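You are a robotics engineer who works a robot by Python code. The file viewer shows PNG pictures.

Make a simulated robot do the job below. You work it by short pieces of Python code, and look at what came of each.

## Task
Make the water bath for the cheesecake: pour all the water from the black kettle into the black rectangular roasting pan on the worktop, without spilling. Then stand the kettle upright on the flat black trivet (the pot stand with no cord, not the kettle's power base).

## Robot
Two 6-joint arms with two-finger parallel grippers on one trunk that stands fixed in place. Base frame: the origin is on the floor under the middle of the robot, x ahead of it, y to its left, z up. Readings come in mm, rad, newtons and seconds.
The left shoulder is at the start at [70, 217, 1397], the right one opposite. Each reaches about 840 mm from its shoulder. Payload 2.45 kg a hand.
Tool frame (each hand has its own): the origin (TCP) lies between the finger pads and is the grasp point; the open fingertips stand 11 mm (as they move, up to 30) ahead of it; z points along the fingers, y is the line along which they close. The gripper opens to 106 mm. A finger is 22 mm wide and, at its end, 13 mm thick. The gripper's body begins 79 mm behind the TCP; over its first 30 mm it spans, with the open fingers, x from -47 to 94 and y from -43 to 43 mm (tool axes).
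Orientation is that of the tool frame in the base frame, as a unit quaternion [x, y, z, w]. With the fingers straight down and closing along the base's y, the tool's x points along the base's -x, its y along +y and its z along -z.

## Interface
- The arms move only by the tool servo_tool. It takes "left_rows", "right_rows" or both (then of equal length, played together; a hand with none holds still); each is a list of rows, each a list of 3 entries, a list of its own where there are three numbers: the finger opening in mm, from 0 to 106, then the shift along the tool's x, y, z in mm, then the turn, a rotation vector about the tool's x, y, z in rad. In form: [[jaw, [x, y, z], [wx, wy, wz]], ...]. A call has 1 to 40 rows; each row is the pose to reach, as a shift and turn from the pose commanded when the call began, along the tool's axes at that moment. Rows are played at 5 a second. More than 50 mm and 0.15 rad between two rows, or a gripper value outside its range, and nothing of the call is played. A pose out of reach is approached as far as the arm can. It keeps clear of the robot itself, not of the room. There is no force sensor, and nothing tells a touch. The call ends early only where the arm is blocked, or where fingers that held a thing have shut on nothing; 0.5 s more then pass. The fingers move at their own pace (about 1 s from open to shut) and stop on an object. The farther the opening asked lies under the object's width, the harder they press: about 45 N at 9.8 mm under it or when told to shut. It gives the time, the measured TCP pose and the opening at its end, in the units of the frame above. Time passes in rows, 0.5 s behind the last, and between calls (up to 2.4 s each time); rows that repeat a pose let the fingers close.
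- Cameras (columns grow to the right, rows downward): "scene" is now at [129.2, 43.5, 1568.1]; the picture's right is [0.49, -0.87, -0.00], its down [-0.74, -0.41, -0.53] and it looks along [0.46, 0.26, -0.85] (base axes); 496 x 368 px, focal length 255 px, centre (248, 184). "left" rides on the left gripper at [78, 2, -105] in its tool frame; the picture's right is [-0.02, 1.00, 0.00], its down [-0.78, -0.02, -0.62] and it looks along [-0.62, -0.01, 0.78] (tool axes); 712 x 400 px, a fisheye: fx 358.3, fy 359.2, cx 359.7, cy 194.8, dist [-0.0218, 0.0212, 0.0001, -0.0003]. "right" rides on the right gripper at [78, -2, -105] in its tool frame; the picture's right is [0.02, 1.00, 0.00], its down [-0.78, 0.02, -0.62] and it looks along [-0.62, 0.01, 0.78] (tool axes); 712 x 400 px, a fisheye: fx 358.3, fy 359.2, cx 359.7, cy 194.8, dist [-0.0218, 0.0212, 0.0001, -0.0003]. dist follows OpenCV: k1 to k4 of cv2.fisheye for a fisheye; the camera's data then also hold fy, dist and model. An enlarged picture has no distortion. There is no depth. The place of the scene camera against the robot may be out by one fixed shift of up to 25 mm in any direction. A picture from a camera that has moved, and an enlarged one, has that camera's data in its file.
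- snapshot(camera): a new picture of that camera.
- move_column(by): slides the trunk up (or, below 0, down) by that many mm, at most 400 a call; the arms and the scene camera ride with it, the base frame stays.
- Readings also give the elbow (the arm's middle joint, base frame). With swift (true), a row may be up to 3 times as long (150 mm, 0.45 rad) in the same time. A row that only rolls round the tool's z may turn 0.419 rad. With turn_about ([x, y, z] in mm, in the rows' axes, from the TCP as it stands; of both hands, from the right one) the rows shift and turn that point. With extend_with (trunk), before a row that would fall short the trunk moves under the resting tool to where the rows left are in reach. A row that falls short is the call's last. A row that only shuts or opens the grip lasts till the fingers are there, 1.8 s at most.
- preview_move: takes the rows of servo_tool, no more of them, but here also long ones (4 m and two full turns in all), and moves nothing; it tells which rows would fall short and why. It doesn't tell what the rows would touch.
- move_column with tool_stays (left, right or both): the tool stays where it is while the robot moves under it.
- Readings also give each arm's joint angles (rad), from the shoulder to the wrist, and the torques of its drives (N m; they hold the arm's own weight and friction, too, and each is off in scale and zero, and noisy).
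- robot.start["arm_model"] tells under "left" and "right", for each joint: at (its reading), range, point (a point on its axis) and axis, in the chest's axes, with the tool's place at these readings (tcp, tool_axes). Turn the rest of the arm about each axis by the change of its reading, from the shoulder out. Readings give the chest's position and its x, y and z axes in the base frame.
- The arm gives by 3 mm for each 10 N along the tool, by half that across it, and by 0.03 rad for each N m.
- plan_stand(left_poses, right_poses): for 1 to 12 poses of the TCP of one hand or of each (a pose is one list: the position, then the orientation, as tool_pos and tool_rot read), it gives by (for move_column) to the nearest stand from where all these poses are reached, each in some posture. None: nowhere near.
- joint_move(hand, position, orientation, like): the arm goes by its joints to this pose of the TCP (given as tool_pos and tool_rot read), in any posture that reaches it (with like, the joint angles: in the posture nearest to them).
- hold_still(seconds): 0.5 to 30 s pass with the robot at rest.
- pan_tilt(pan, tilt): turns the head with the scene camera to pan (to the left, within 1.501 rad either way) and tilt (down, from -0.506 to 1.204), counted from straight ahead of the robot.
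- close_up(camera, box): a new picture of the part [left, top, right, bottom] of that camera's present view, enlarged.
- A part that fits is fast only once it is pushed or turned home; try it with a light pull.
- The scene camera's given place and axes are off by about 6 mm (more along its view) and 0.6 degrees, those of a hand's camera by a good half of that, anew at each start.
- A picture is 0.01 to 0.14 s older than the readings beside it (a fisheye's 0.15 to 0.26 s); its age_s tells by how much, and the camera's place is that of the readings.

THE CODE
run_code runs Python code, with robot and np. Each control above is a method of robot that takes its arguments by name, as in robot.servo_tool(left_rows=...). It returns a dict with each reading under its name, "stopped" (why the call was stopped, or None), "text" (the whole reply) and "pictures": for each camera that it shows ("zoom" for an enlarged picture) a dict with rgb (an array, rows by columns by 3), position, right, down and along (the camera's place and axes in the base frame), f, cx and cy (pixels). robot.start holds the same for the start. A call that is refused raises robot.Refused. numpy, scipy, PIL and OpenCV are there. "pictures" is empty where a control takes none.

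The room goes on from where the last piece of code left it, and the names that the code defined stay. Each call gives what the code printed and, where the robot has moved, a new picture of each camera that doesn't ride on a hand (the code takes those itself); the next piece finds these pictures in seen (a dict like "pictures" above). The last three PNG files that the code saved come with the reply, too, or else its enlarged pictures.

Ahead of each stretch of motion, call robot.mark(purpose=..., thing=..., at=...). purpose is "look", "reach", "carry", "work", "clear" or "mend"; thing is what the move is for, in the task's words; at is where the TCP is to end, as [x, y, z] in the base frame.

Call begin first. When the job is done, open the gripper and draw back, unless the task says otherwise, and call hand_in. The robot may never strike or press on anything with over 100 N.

Request:
begin()

```text
The code runs in /workdir/runs/start0.
time: 0.0
left_tool_pos: [368.6, 481.1, 1433.7]
left_tool_rot: [0.001, 1.0, 0.0, -0.001]
left_finger_gap: 106.2
left_joint angles: [0.283, 2.128, 0.0, 1.627, 2.14, -1.822, 0.049]
left_joint torques: [8.96, 16.17, 0.17, -3.52, 0.01, -0.01, 0.0]
left_elbow: [56.2, 470.0, 1554.4]
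right_tool_pos: [640.5, -215.6, 1151.3]
right_tool_rot: [-0.001, 1.0, -0.002, -0.001]
right_finger_gap: 105.9
right_joint angles: [0.984, 0.0, 0.0, 1.037, 0.0, -2.019, 0.0]
right_joint torques: [18.47, 2.75, -1.07, 7.01, 0.21, 0.03, 0.06]
right_elbow: [334.1, -215.9, 1255.1]
trunk travel left (down, up): [-870.0, 70.0]
chest position: [3.6, 2.1, 1396.2]
chest axes: [[1.0, 0.0, -0.003], [0.0, 1.0, -0.0012], [0.003, 0.0012, 1.0]]
head pan, tilt: [0.51, 1.011]
at 0 s; pictures: scene
```

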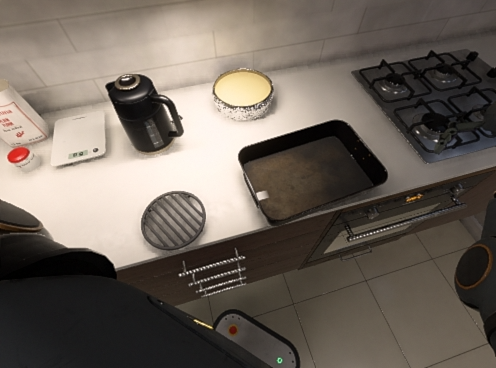

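```python
import json
from PIL import Image
s=robot.start
print(s.keys())
print(s['arm_model'])
p=s['pictures']['scene']
print({k:v for k,v in p.items() if k!='rgb'})
def save(pic,name,sc=1):
    im=Image.fromarray(np.asarray(pic['rgb']).astype(np.uint8))
    if sc!=1: im=im.resize((im.width*sc,im.height*sc),Image.LANCZOS)
    im.save(name)
z1=robot.close_up(camera='scene',box=[80,60,210,170])
print(z1['text']); print({k:v for k,v in z1['pictures']['zoom'].items() if k!='rgb'})
save(z1['pictures']['zoom'],'a.png')
l=robot.snapshot(camera='left'); save(l['pictures']['left'],'b.png')
r=robot.snapshot(camera='right'); save(r['pictures']['right'],'c.png')
print({k:v for k,v in l['pictures']['left'].items() if k!='rgb'})
```

```text
dict_keys(['stopped', 'text', 'time', 'left_tool_pos', 'left_tool_rot', 'left_finger_gap', 'left_joint angles', 'left_joint torques', 'left_elbow', 'right_tool_pos', 'right_tool_rot', 'right_finger_gap', 'right_joint angles', 'right_joint torques', 'right_elbow', 'trunk travel left (down, up)', 'chest position', 'chest axes', 'head pan, tilt', 'pictures', 'arm_model'])
{'left': {'at': [0.28292, 2.12721, 0.0, 1.62734, 2.1396, -1.82143, 0.04887], 'range': [[-1.15192, 2.96706], [-0.40143, 2.56563], [0.0, 0.0], [0.03491, 2.51327], [-2.86234, 2.86234], [-2.00713, 0.95993], [-3.00197, 3.00197]], 'point': [[65.9, 146.0, 0.8], [65.9, 215.0, 0.9], [52.6, 290.8, 46.2], [49.9, 467.5, 160.4], [146.8, 487.6, 201.9], [358.6, 477.0, 257.3], [358.9, 477.1, 202.3]], 'axis': [[0.0, -1.0, -0.0012], [0.9594, -0.0003, 0.282], [0.0, 0.0, 0.0], [0.2395, 0.5292, -0.814], [-0.9663, 0.0483, -0.2528], [-0.0494, -0.9988, -0.0021], [-0.005, -0.0019, 1.0]], 'slides': [False, False, False, False, False, False, False], 'tcp': [359.7, 477.4, 40.3], 'tool_axes': [[-1.0, 0.0005, -0.005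], [0.0005, 1.0, 0.0019], [0.005, 0.0019, -1.0]]}, 'right': {'at': [0.98471, 0.00052, 0.0, 1.03585, 0.00052, -2.01865, -0.00017], 'range': [[-1.15192, 2.96706], [-0.40143, 2.56563], [0.0, 0.0], [0.03491, 2.51327], [-2.86234, 2.86234], [-2.00713, 0.95993], [-3.00197, 3.00197]], 'point': [[65.9, -149.3, 0.5], [65.9, -218.4, 0.4], [140.4, -218.3, -48.8], [330.6, -218.3, -138.8], [436.3, -218.4, -120.3], [633.4, -218.6, -24.3], [633.7, -218.5, -79.3]], 'axis': [[0.0, -1.0, -0.0012], [-0.5506, 0.001, -0.8348], [0.0, 0.0, 0.0], [-0.0004, -1.0, -0.0009], [0.8992, -0.0008, 0.4375], [-0.0002, -1.0, -0.0013], [0.0049, 0.0013, -1.0]], 'slides': [False, False, False, False, False, False, False], 'tcp': [634.5, -218.3, -241.3], 'tool_axes': [[-1.0, 0.0, -0.0049], [0.0, 1.0, 0.0013], [0.0049, 0.0013, -1.0]]}}
{'position': array([ 129.2,   43.5, 1568.1]), 'right': array([ 4.875e-01, -8.731e-01, -4.000e-04]), 'down': array([-0.7412, -0.4136, -0.5287]), 'along': array([ 0.4614,  0.258 , -0.8488]), 'f': 254.6, 'cx': 248.0, 'cy': 184.0, 'age_s': 0.03}
3.34 times; it has an f, cx and cy of its own
{'position': array([ 129.2,   43.5, 1568.1]), 'right': array([ 4.875e-01, -8.731e-01, -4.000e-04]), 'down': array([-0.7412, -0.4136, -0.5287]), 'along': array([ 0.4614,  0.258 , -0.8488]), 'f': 851.6, 'cx': 592.6, 'cy': 414.8, 'age_s': 0.03}
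{'position': array([ 290. ,  483.7, 1537.9]), 'right': array([ 0.022 ,  0.9998, -0.0019]), 'down': array([ 0.7838, -0.0161,  0.6208]), 'along': array([ 0.6207, -0.0151, -0.784 ]), 'f': 358.3, 'cx': 359.7, 'cy': 194.8, 'fy': 359.2, 'dist': array([-0.0218,  0.0212,  0.0001, -0.0003]), 'model': 'fisheye', 'age_s': 0.212}
at 0 s; pictures: a.png, b.png, c.png
```

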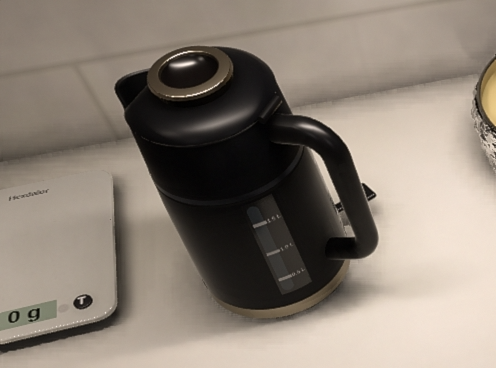

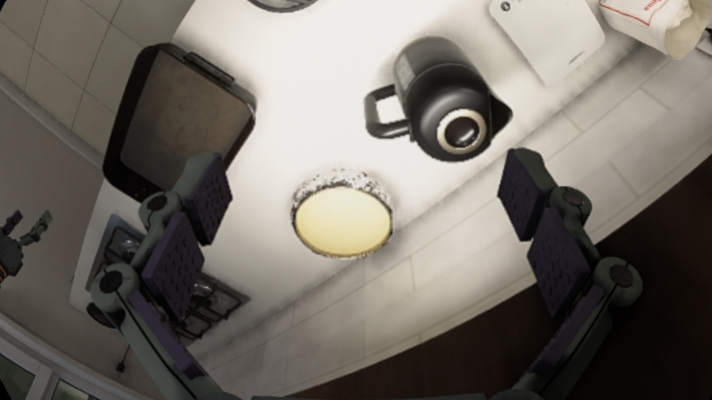

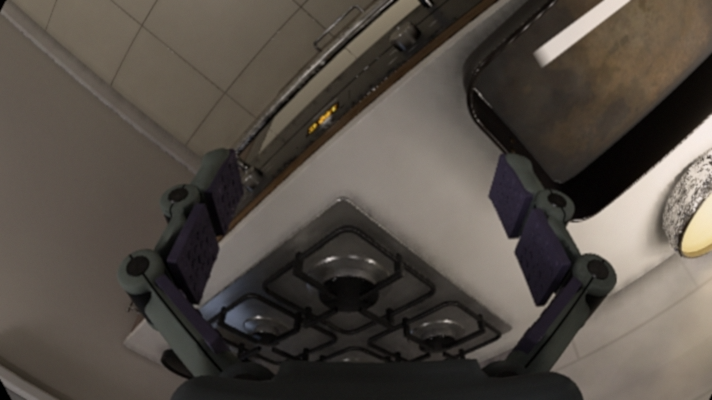

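```python
import cv2
from scipy.spatial.transform import Rotation as Rot
def ray(pic,u,v):
    if pic.get('model')=='fisheye':
        K=np.array([[pic['f'],0,pic['cx']],[0,pic['fy'],pic['cy']],[0,0,1.]])
        x,y=cv2.fisheye.undistortPoints(np.array([[[u,v]]],float),K,np.array(pic['dist'],float))[0,0]
    else:
        x=(u-pic['cx'])/pic['f']; y=(v-pic['cy'])/pic.get('fy',pic['f'])
    d=x*pic['right']+y*pic['down']+pic['along']
    return np.array(pic['position'],float),d/np.linalg.norm(d)
def proj(pic,P):
    P=np.atleast_2d(P)-pic['position']
    c=np.stack([P@pic['right'],P@pic['down'],P@pic['along']],1)
    if pic.get('model')=='fisheye':
        r=np.hypot(c[:,0],c[:,1]); th=np.arctan2(r,c[:,2]); k=pic['dist']
        td=th*(1+k[0]*th**2+k[1]*th**4+k[2]*th**6+k[3]*th**8)
        return np.stack([pic['cx']+pic['f']*td*c[:,0]/r,pic['cy']+pic['fy']*td*c[:,1]/r],1)
    return np.stack([pic['cx']+pic['f']*c[:,0]/c[:,2],pic['cy']+pic.get('fy',pic['f'])*c[:,1]/c[:,2]],1)
def tri(*obs):
    A=np.zeros((3,3));b=np.zeros(3);R=[]
    for pic,u,v in obs:
        o,d=ray(pic,u,v);M=np.eye(3)-np.outer(d,d);A+=M;b+=M@o;R.append((o,M))
    P=np.linalg.solve(A,b)
    return P.round(1),[round(float(np.linalg.norm(M@(P-o))),1) for o,M in R]
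def onz(pic,u,v,z):
    o,d=ray(pic,u,v);return (o+d*(z-o[2])/d[2]).round(1)
def zoom(cam,box,name=None,sc=1):
    z=robot.close_up(camera=cam,box=box)['pictures']['zoom']
    if name: save(z,name,sc)
    return z
S0=p; L0=l['pictures']['left']; R0=r['pictures']['right']
ZS=z1['pictures']['zoom']; save(ZS,'a.png',2)
ZL=zoom('left',[350,20,530,180],'b.png',2)
print({k:v for k,v in ZL.items() if k!='rgb'},ZL['rgb'].shape)
save(S0,'c.png',3)
```

```text
{'position': array([ 290. ,  483.7, 1537.9]), 'right': array([ 0.022 ,  0.9998, -0.0019]), 'down': array([ 0.7838, -0.0161,  0.6208]), 'along': array([ 0.6207, -0.0151, -0.784 ]), 'f': 1188.4, 'cx': 34.9, 'cy': 726.7, 'age_s': 0.212} (712, 712, 3)
at 0 s; pictures: a.png, b.png, c.png
```

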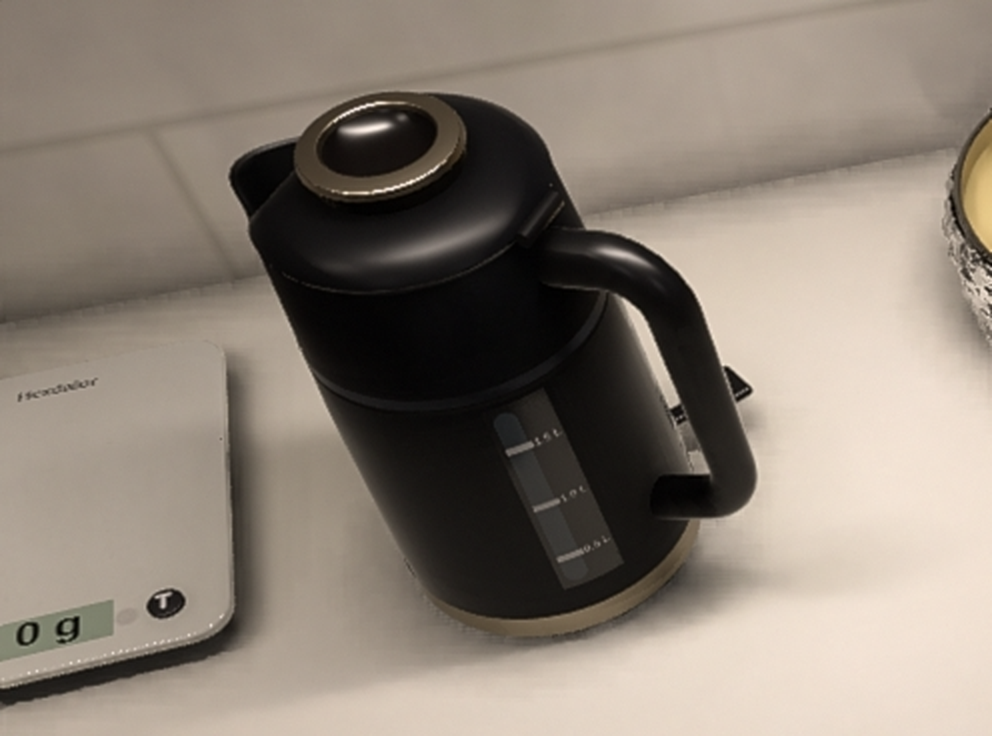

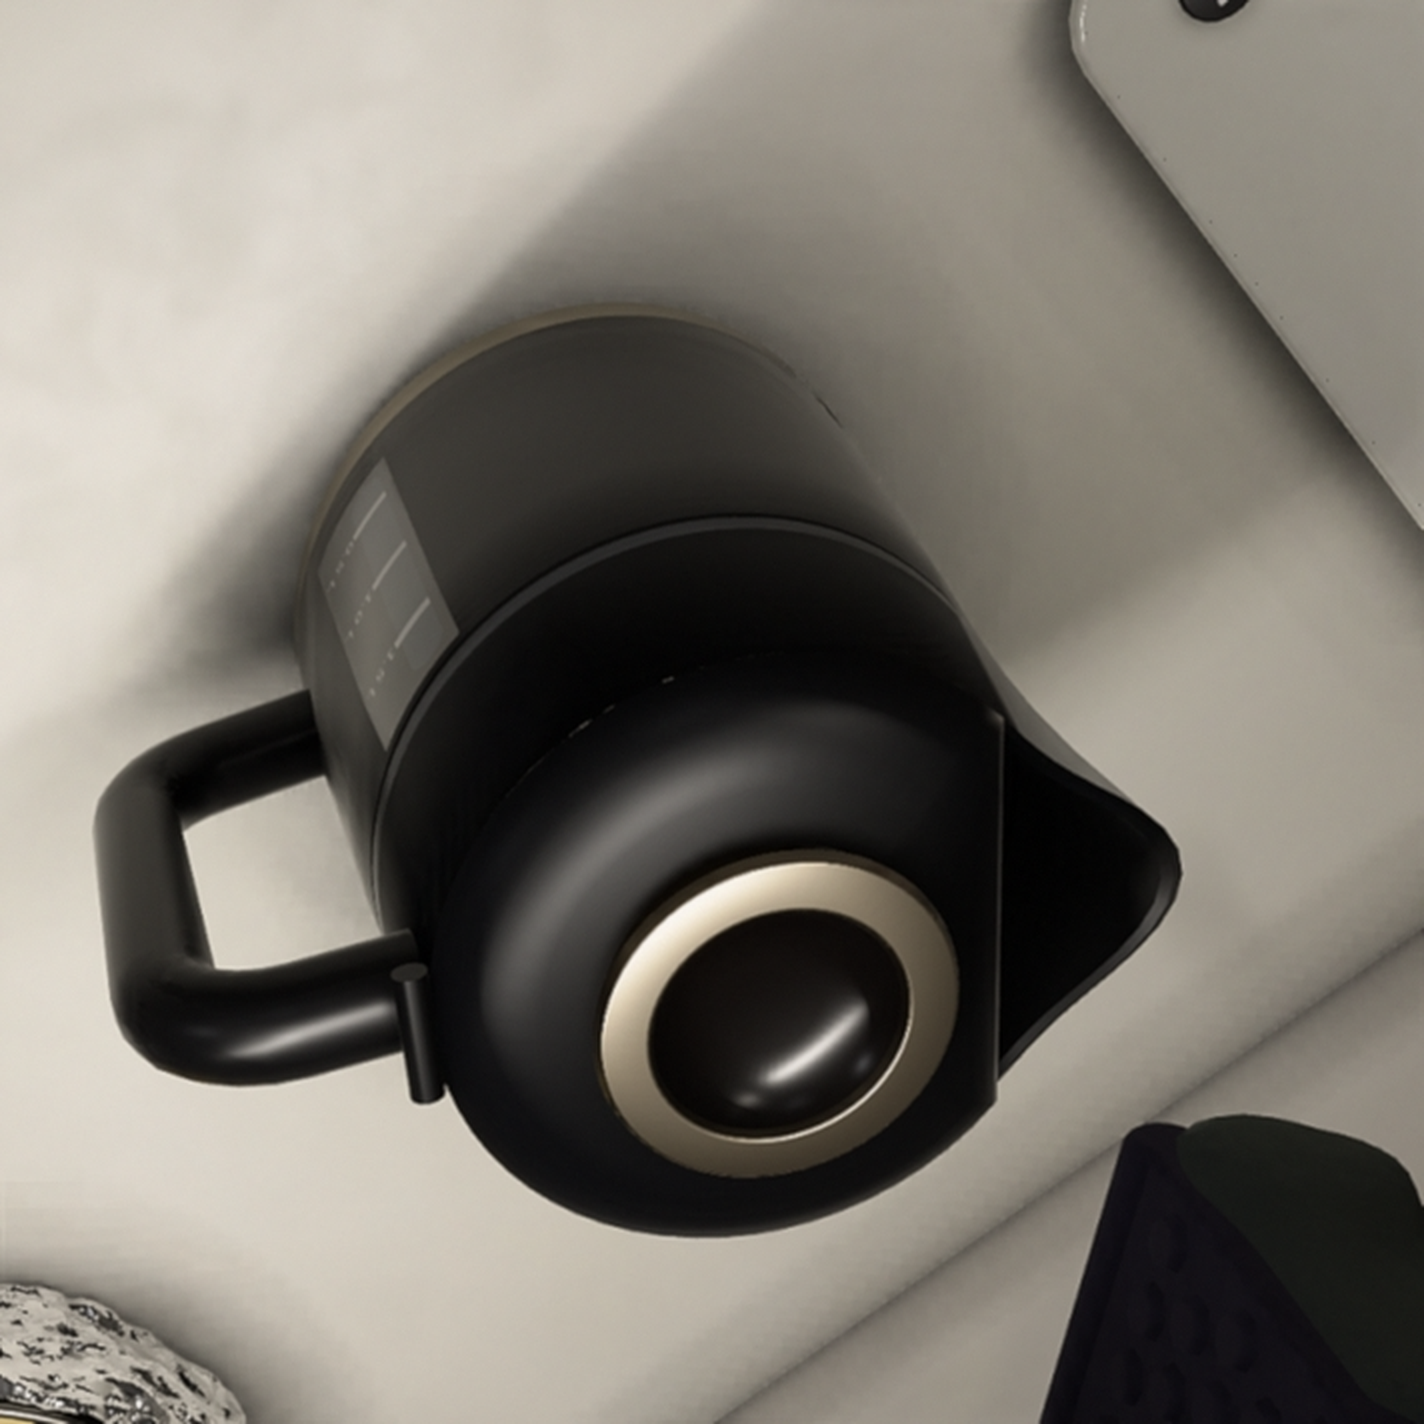

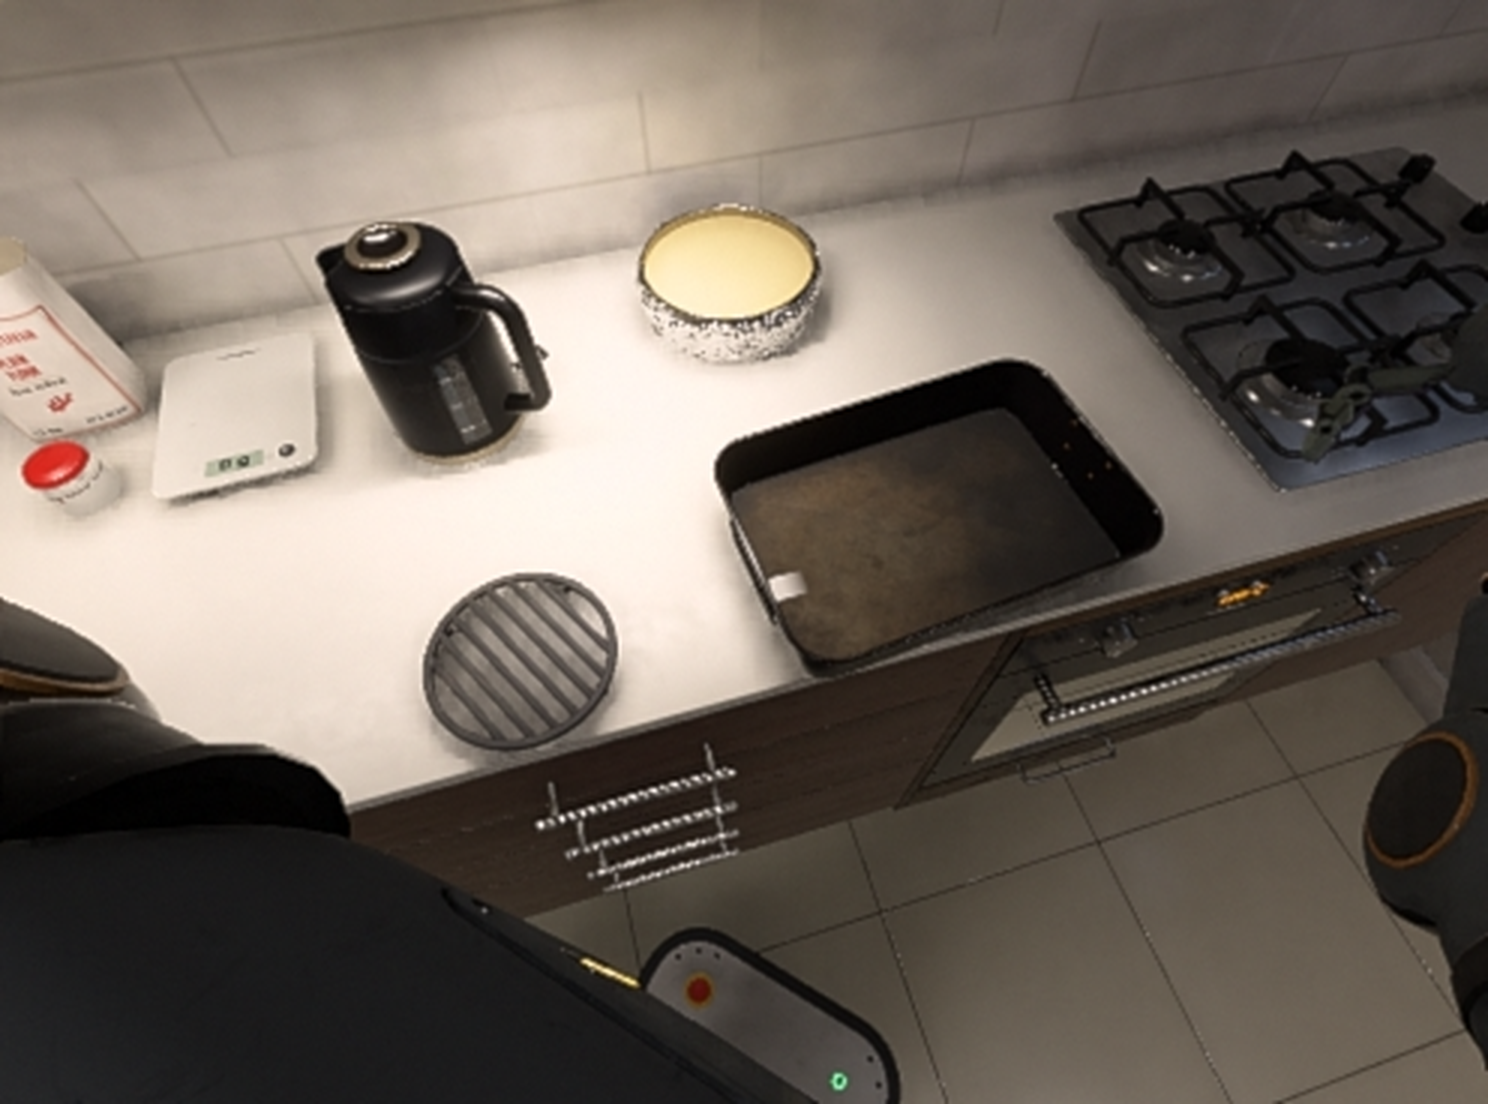

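```python
print('knob',tri((ZS,378/2,141/2),(ZL,779/2,1022/2)))
print('T',tri((ZS,166/2,602/2),(ZL,1213/2,-5/2)))
print('spout',tri((ZS,231/2,172/2),(ZL,1180/2,870/2)))
print('hinge near',tri((ZS,524/2,239/2),(ZL,409/2,972/2)))
print('1.5 mark left',tri((ZS,507/2,452/2),(ZL,429/2,601/2)))
print('1.0 mark left',tri((ZS,534/2,510/2),(ZL,405/2,544/2)))
print('.5 mark left',tri((ZS,558/2,560/2),(ZL,385/2,494/2)))
ZS2=zoom('scene',[145,95,205,160],'a.png',2)
ZSP=zoom('scene',[228,105,398,235],'b.png',2)
ZLP=zoom('left',[90,25,270,215],'c.png',2)
```

```text
knob (array([ 496.5,  611.8, 1139.7]), [8.0, 8.0])
T (array([361.9, 739.3, 918. ]), [8.5, 8.5])
spout (array([ 481. ,  694.9, 1106.3]), [10.4, 10.4])
hinge near (array([ 496.1,  545.5, 1118.3]), [7.7, 7.7])
1.5 mark left (array([ 455.5,  557.2, 1029.1]), [7.7, 7.7])
1.0 mark left (array([454.7, 556. , 993.9]), [7.7, 7.7])
.5 mark left (array([453.9, 554.8, 961. ]), [7.4, 7.4])
at 0 s; pictures: a.png, b.png, c.png
```

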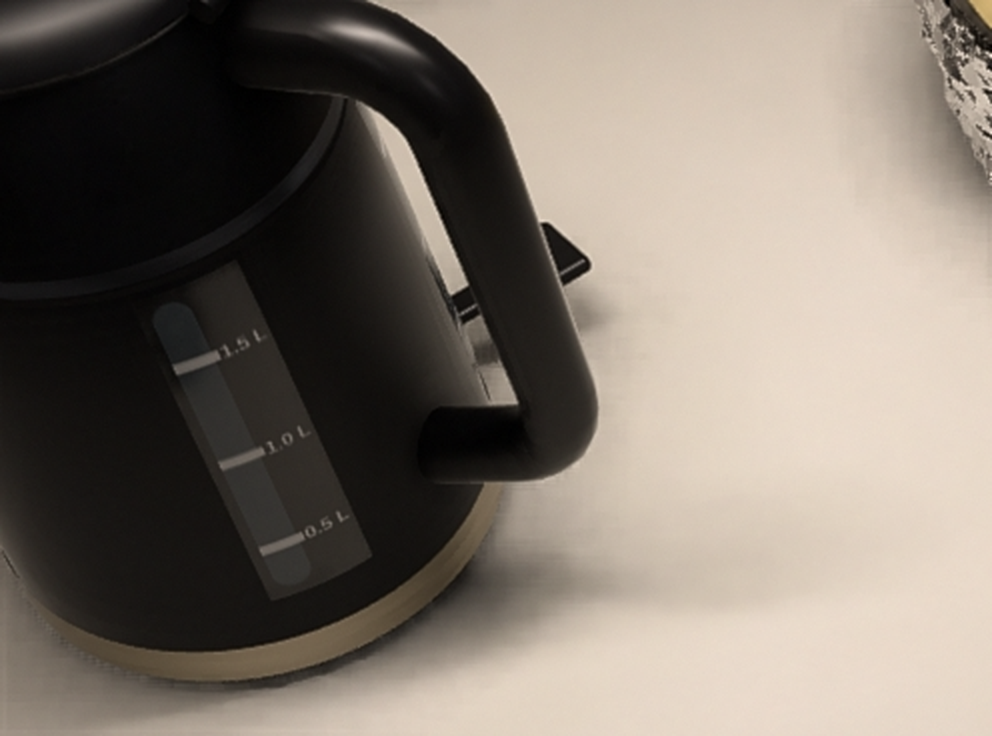

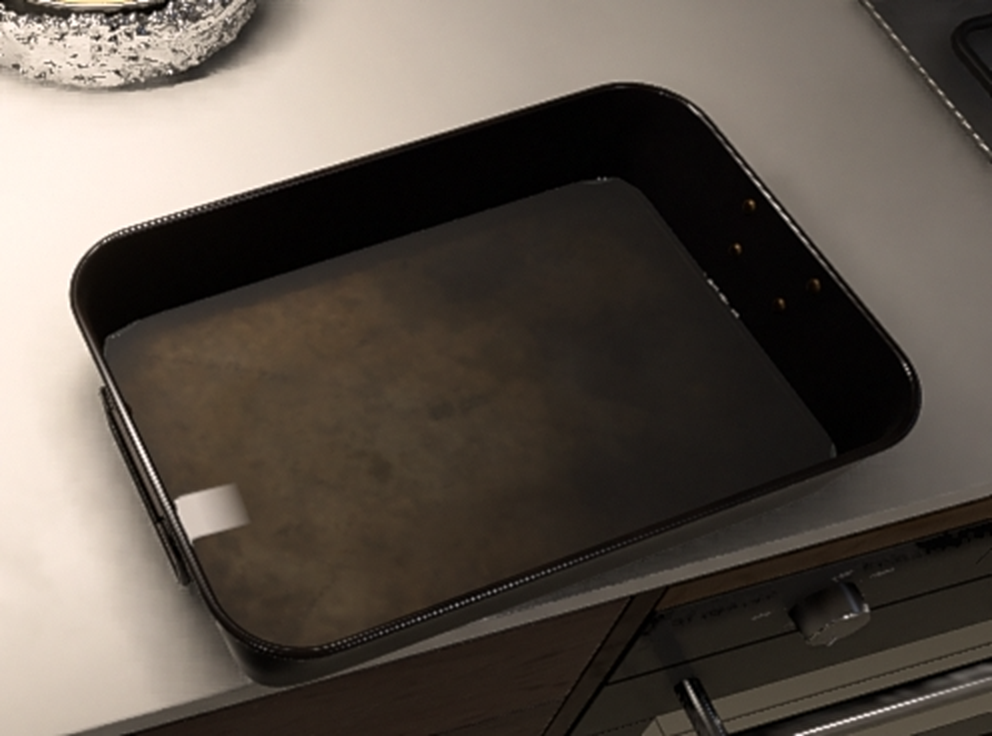

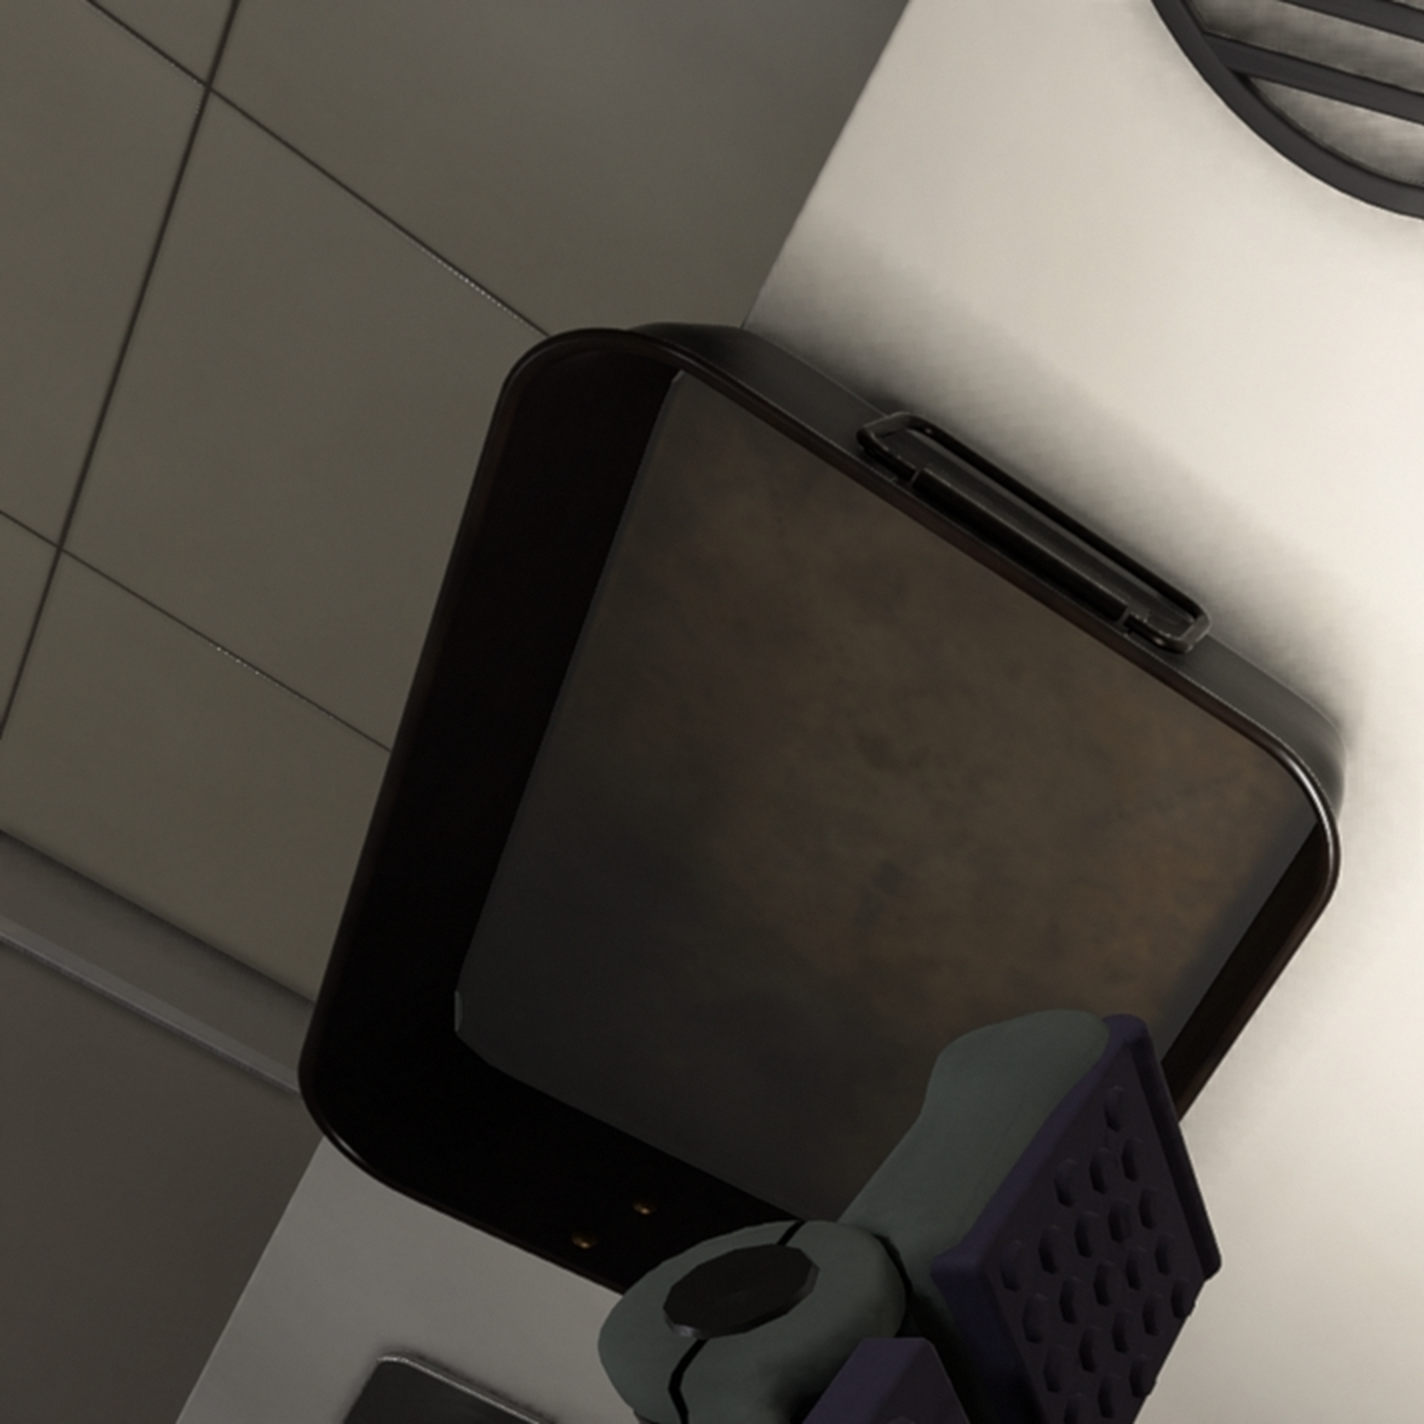

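```python
ZSH=zoom('scene',[345,40,496,175],'a.png',2)
ZRH=zoom('right',[300,170,530,370],'b.png',2)
ZLH=zoom('left',[60,190,270,370],'c.png',2)
```

```text
at 0 s; pictures: a.png, b.png, c.png
```

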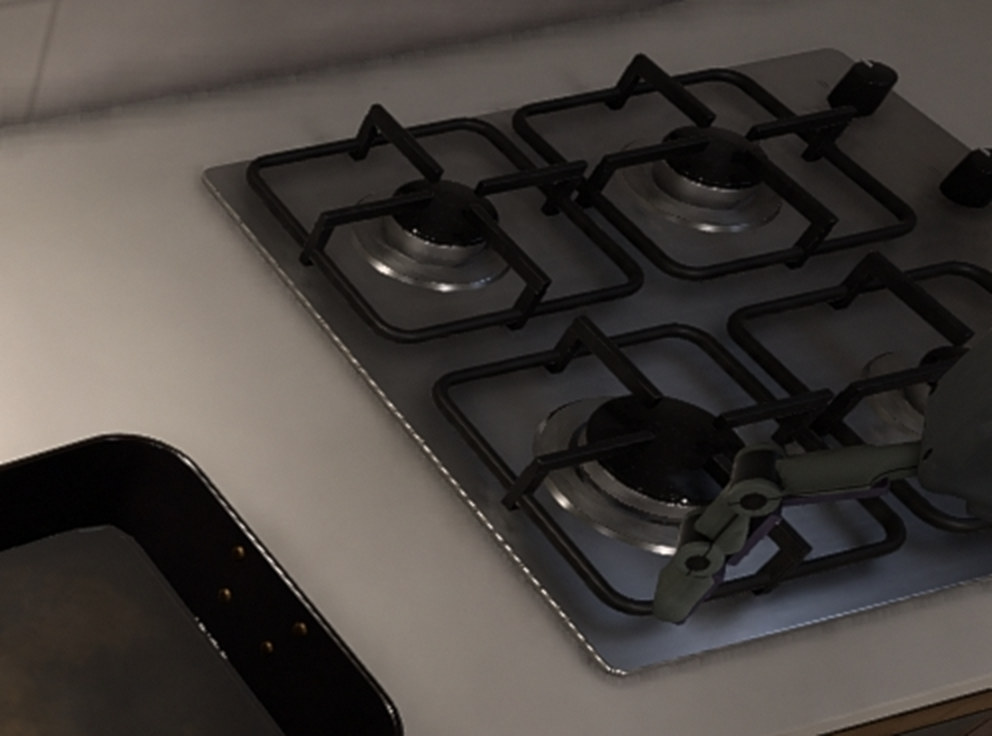

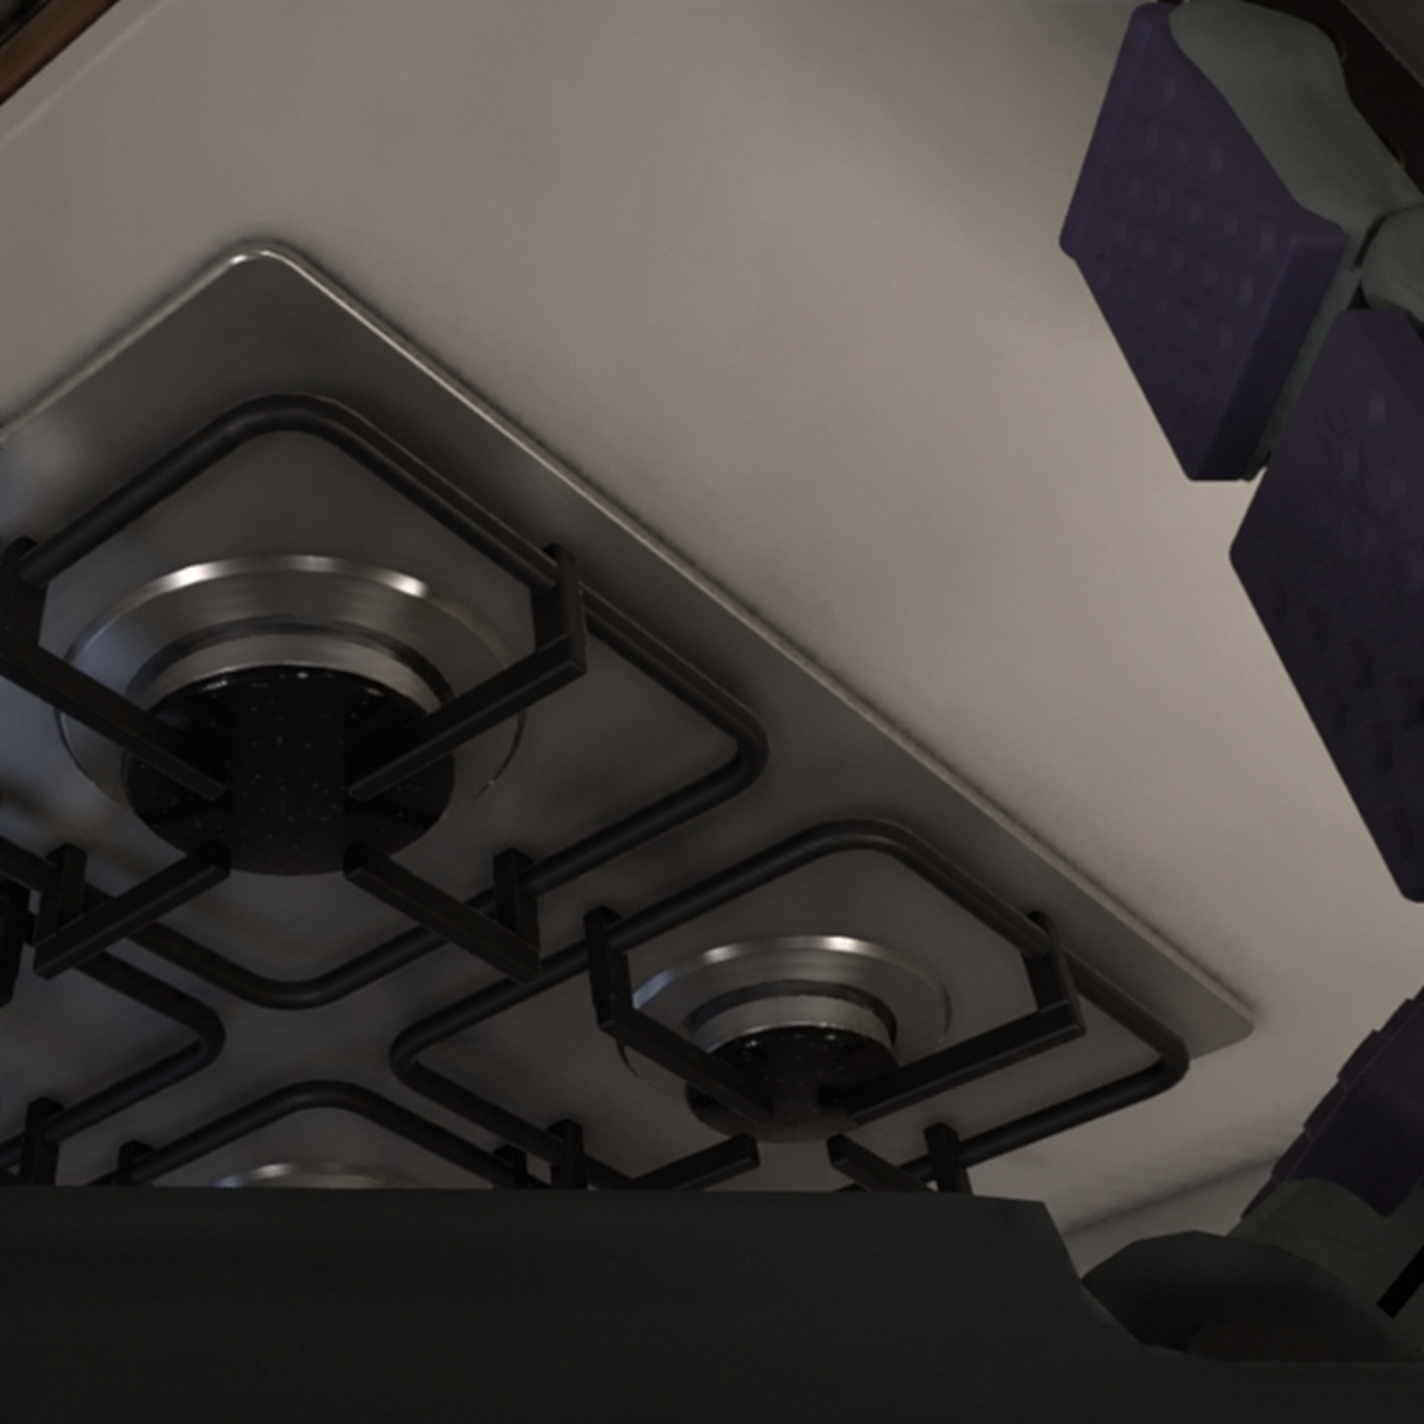

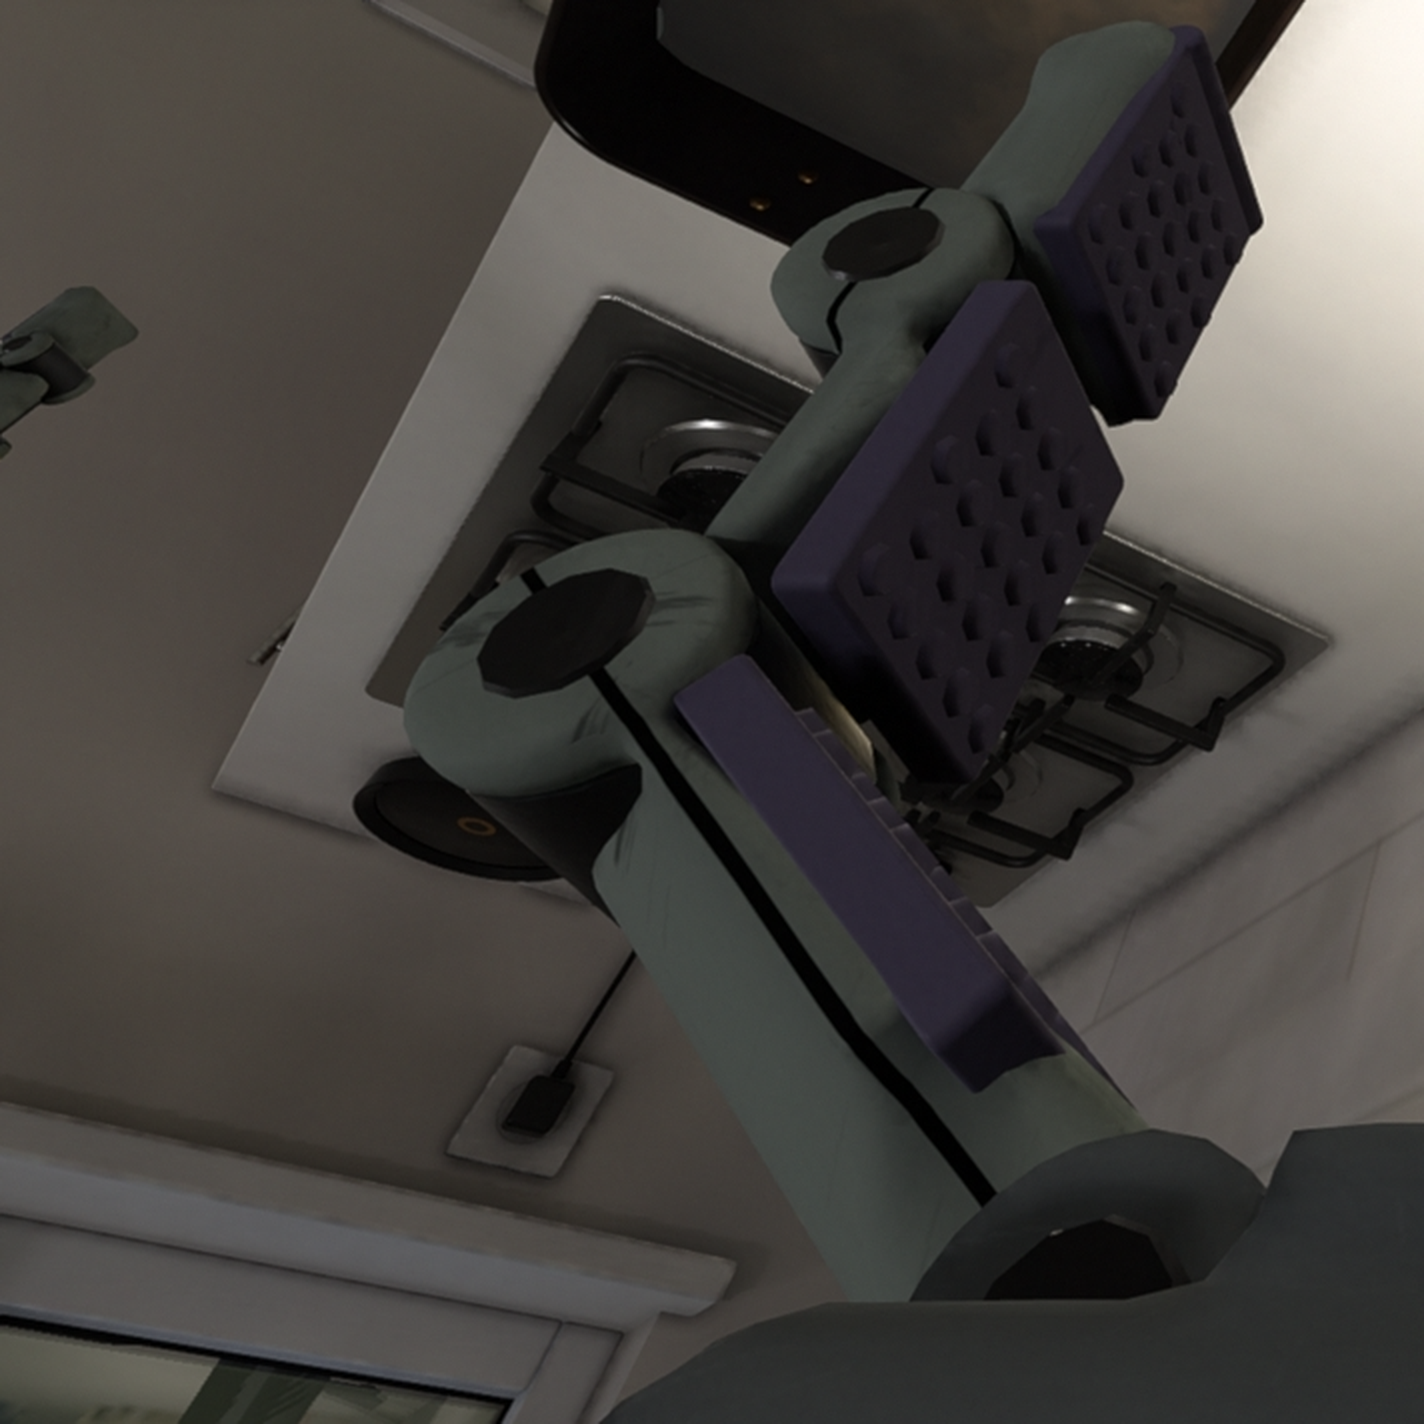

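```python
from scipy.optimize import least_squares
def H(pic,u,v): return (pic,(u-0.5)/2,(v-0.5)/2)
feat={
'knob':[('S',ZS,378,141),('L',ZL,779,1022)],
'hinge':[('S',ZS,524,239),('L',ZL,409,972)],
'm15':[('S',ZS2,174,370),('L',ZL,429,601)],
'm10':[('S',ZS2,221,466),('L',ZL,405,544)],
'm05':[('S',ZS2,261,551),('L',ZL,385,494)],
'T':[('S',ZS,166,602),('L',ZL,1213,-8)],
'riv1':[('S',ZSH,300,629),('L',ZLH,760,204)],
'riv2':[('S',ZSH,267,647),('L',ZLH,807,178)],
'hob1':[('S',ZSH,617,674),('L',ZLH,605,296),('R',ZRH,258,251)],
'hob2':[('S',ZSH,204,172),('L',ZLH,1329,639),('R',ZRH,1254,1026)],
'g1':[('S',ZSH,324,214),('R',ZRH,1078,1025)],
'g2':[('S',ZSH,537,463),('R',ZRH,577,665)],
'g3':[('S',ZSH,582,317),('R',ZRH,531,976)],
'g4':[('S',ZSH,376,104),('L',ZLH,1211,748)],
'spot':[('S',ZSP,379,467),('L',ZLP,880,750)],
'spot2':[('S',ZSP,442,411),('L',ZLP,884,880)],
}
def adj(pic,x):
    q=dict(pic);R=Rot.from_rotvec(x[3:]).as_matrix()
    q['position']=pic['position']+x[:3]
    for k in('right','down','along'):q[k]=R@pic[k]
    return q
def bundle(feat,cams,sig):
    names=list(feat);n=len(cams)
    P0=np.array([tri(*[H(*o[1:]) for o in feat[k]])[0] for k in names])
    def res(x):
        r=[x[:6*n]/np.concatenate([sig[c] for c in cams])]
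        P=x[6*n:].reshape(-1,3)
        for k,Pk in zip(names,P):
            for c,pic,u,v in feat[k]:
                i=cams.index(c);q=adj(pic,x[6*i:6*i+6])
                r.append((proj(q,Pk)[0]-np.array(H(pic,u,v)[1:]))/pic['f']/0.0012)
        return np.concatenate(r)
    o=least_squares(res,np.r_[np.zeros(6*n),P0.ravel()],x_scale='jac')
    X={c:o.x[6*i:6*i+6] for i,c in enumerate(cams)}
    return X,dict(zip(names,o.x[6*n:].reshape(-1,3).round(1))),o
sig={'S':[15]*3+[.008]*3,'L':[2.5]*3+[.004]*3,'R':[2.5]*3+[.004]*3}
X,PP,o=bundle(feat,['S','L','R'],sig)
np.set_printoptions(suppress=True,precision=4,linewidth=150)
print(X,o.cost);
for k in PP:print(k,PP[k])
print(o.fun.round(1))
print('right fingertip',proj(adj(ZSH,X['S']),[640.5,-215.6+58,1151.3-11])*2,proj(adj(ZLH,X['L']),[640.5,-215.6+58,1151.3-11])*2)
ZST=zoom('scene',[132,182,216,258],'a.png',2)
ZLT=zoom('left',[230,0,340,50],'b.png',2)
ZRP=zoom('right',[450,0,712,260],'c.png',2)
```

```text
{'S': array([13.4873, -6.9812,  3.594 , -0.0009,  0.0055, -0.0043]), 'L': array([ 1.1355,  1.1979, -1.2816,  0.0029,  0.0004,  0.0048]), 'R': array([-1.5101, -1.004 ,  1.1818,  0.0003, -0.0021, -0.0008])} 5.143650562822165
knob [ 510.8  617.2 1128.6]
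hinge [ 509.8  548.8 1107.5]
m15 [ 466.8  560.  1018.6]
m10 [465.9 558.7 983.2]
m05 [464.8 557.5 949.8]
T [369.4 741.7 912.5]
riv1 [734.4 -51.  963.7]
riv2 [737.1 -41.7 938.4]
hob1 [ 849.6 -233.1  903.8]
hob2 [1206.1  124.2  901.1]
g1 [1137.3   30.1  939.9]
g2 [ 959.  -148.9  939.7]
g3 [1107.7 -149.2  942.2]
g4 [1278.1   29.5  946.3]
spot [552.4 112.1 908.5]
spot2 [602.9  96.  909.7]
[ 0.9 -0.5  0.2 -0.1  0.7 -0.5  0.5  0.5 -0.5  0.7  0.1  1.2 -0.6 -0.4  0.5  0.1 -0.5 -0.2  0.1 -0.1  0.  -0.1  0.  -0.1  0.  -0.   0.1 -0.1  0.
 -0.1 -0.1  0.1 -0.   0.1 -0.3  0.3 -0.1  0.2  0.1 -0.1  0.  -0.1  0.1 -0.2  0.  -0.3  0.1 -0.2  0.  -0.2 -0.  -0.2  0.   0.4 -0.1 -0.3  0.5 -0.1
  0.2  0.   0.2 -0.2 -0.2  0.4 -0.1  0.3  0.1 -0.4 -0.  -0.2 -0.3  0.6 -0.1  0.5  0.1 -0.2  0.  -0.2 -0.6  0.7 -0.2  0.8  0.4 -0.5  0.1 -0.6]
right fingertip [[686.9813 618.7524]] [[ 96.4589 302.2004]]
at 0 s; pictures: a.png, b.png, c.png
```

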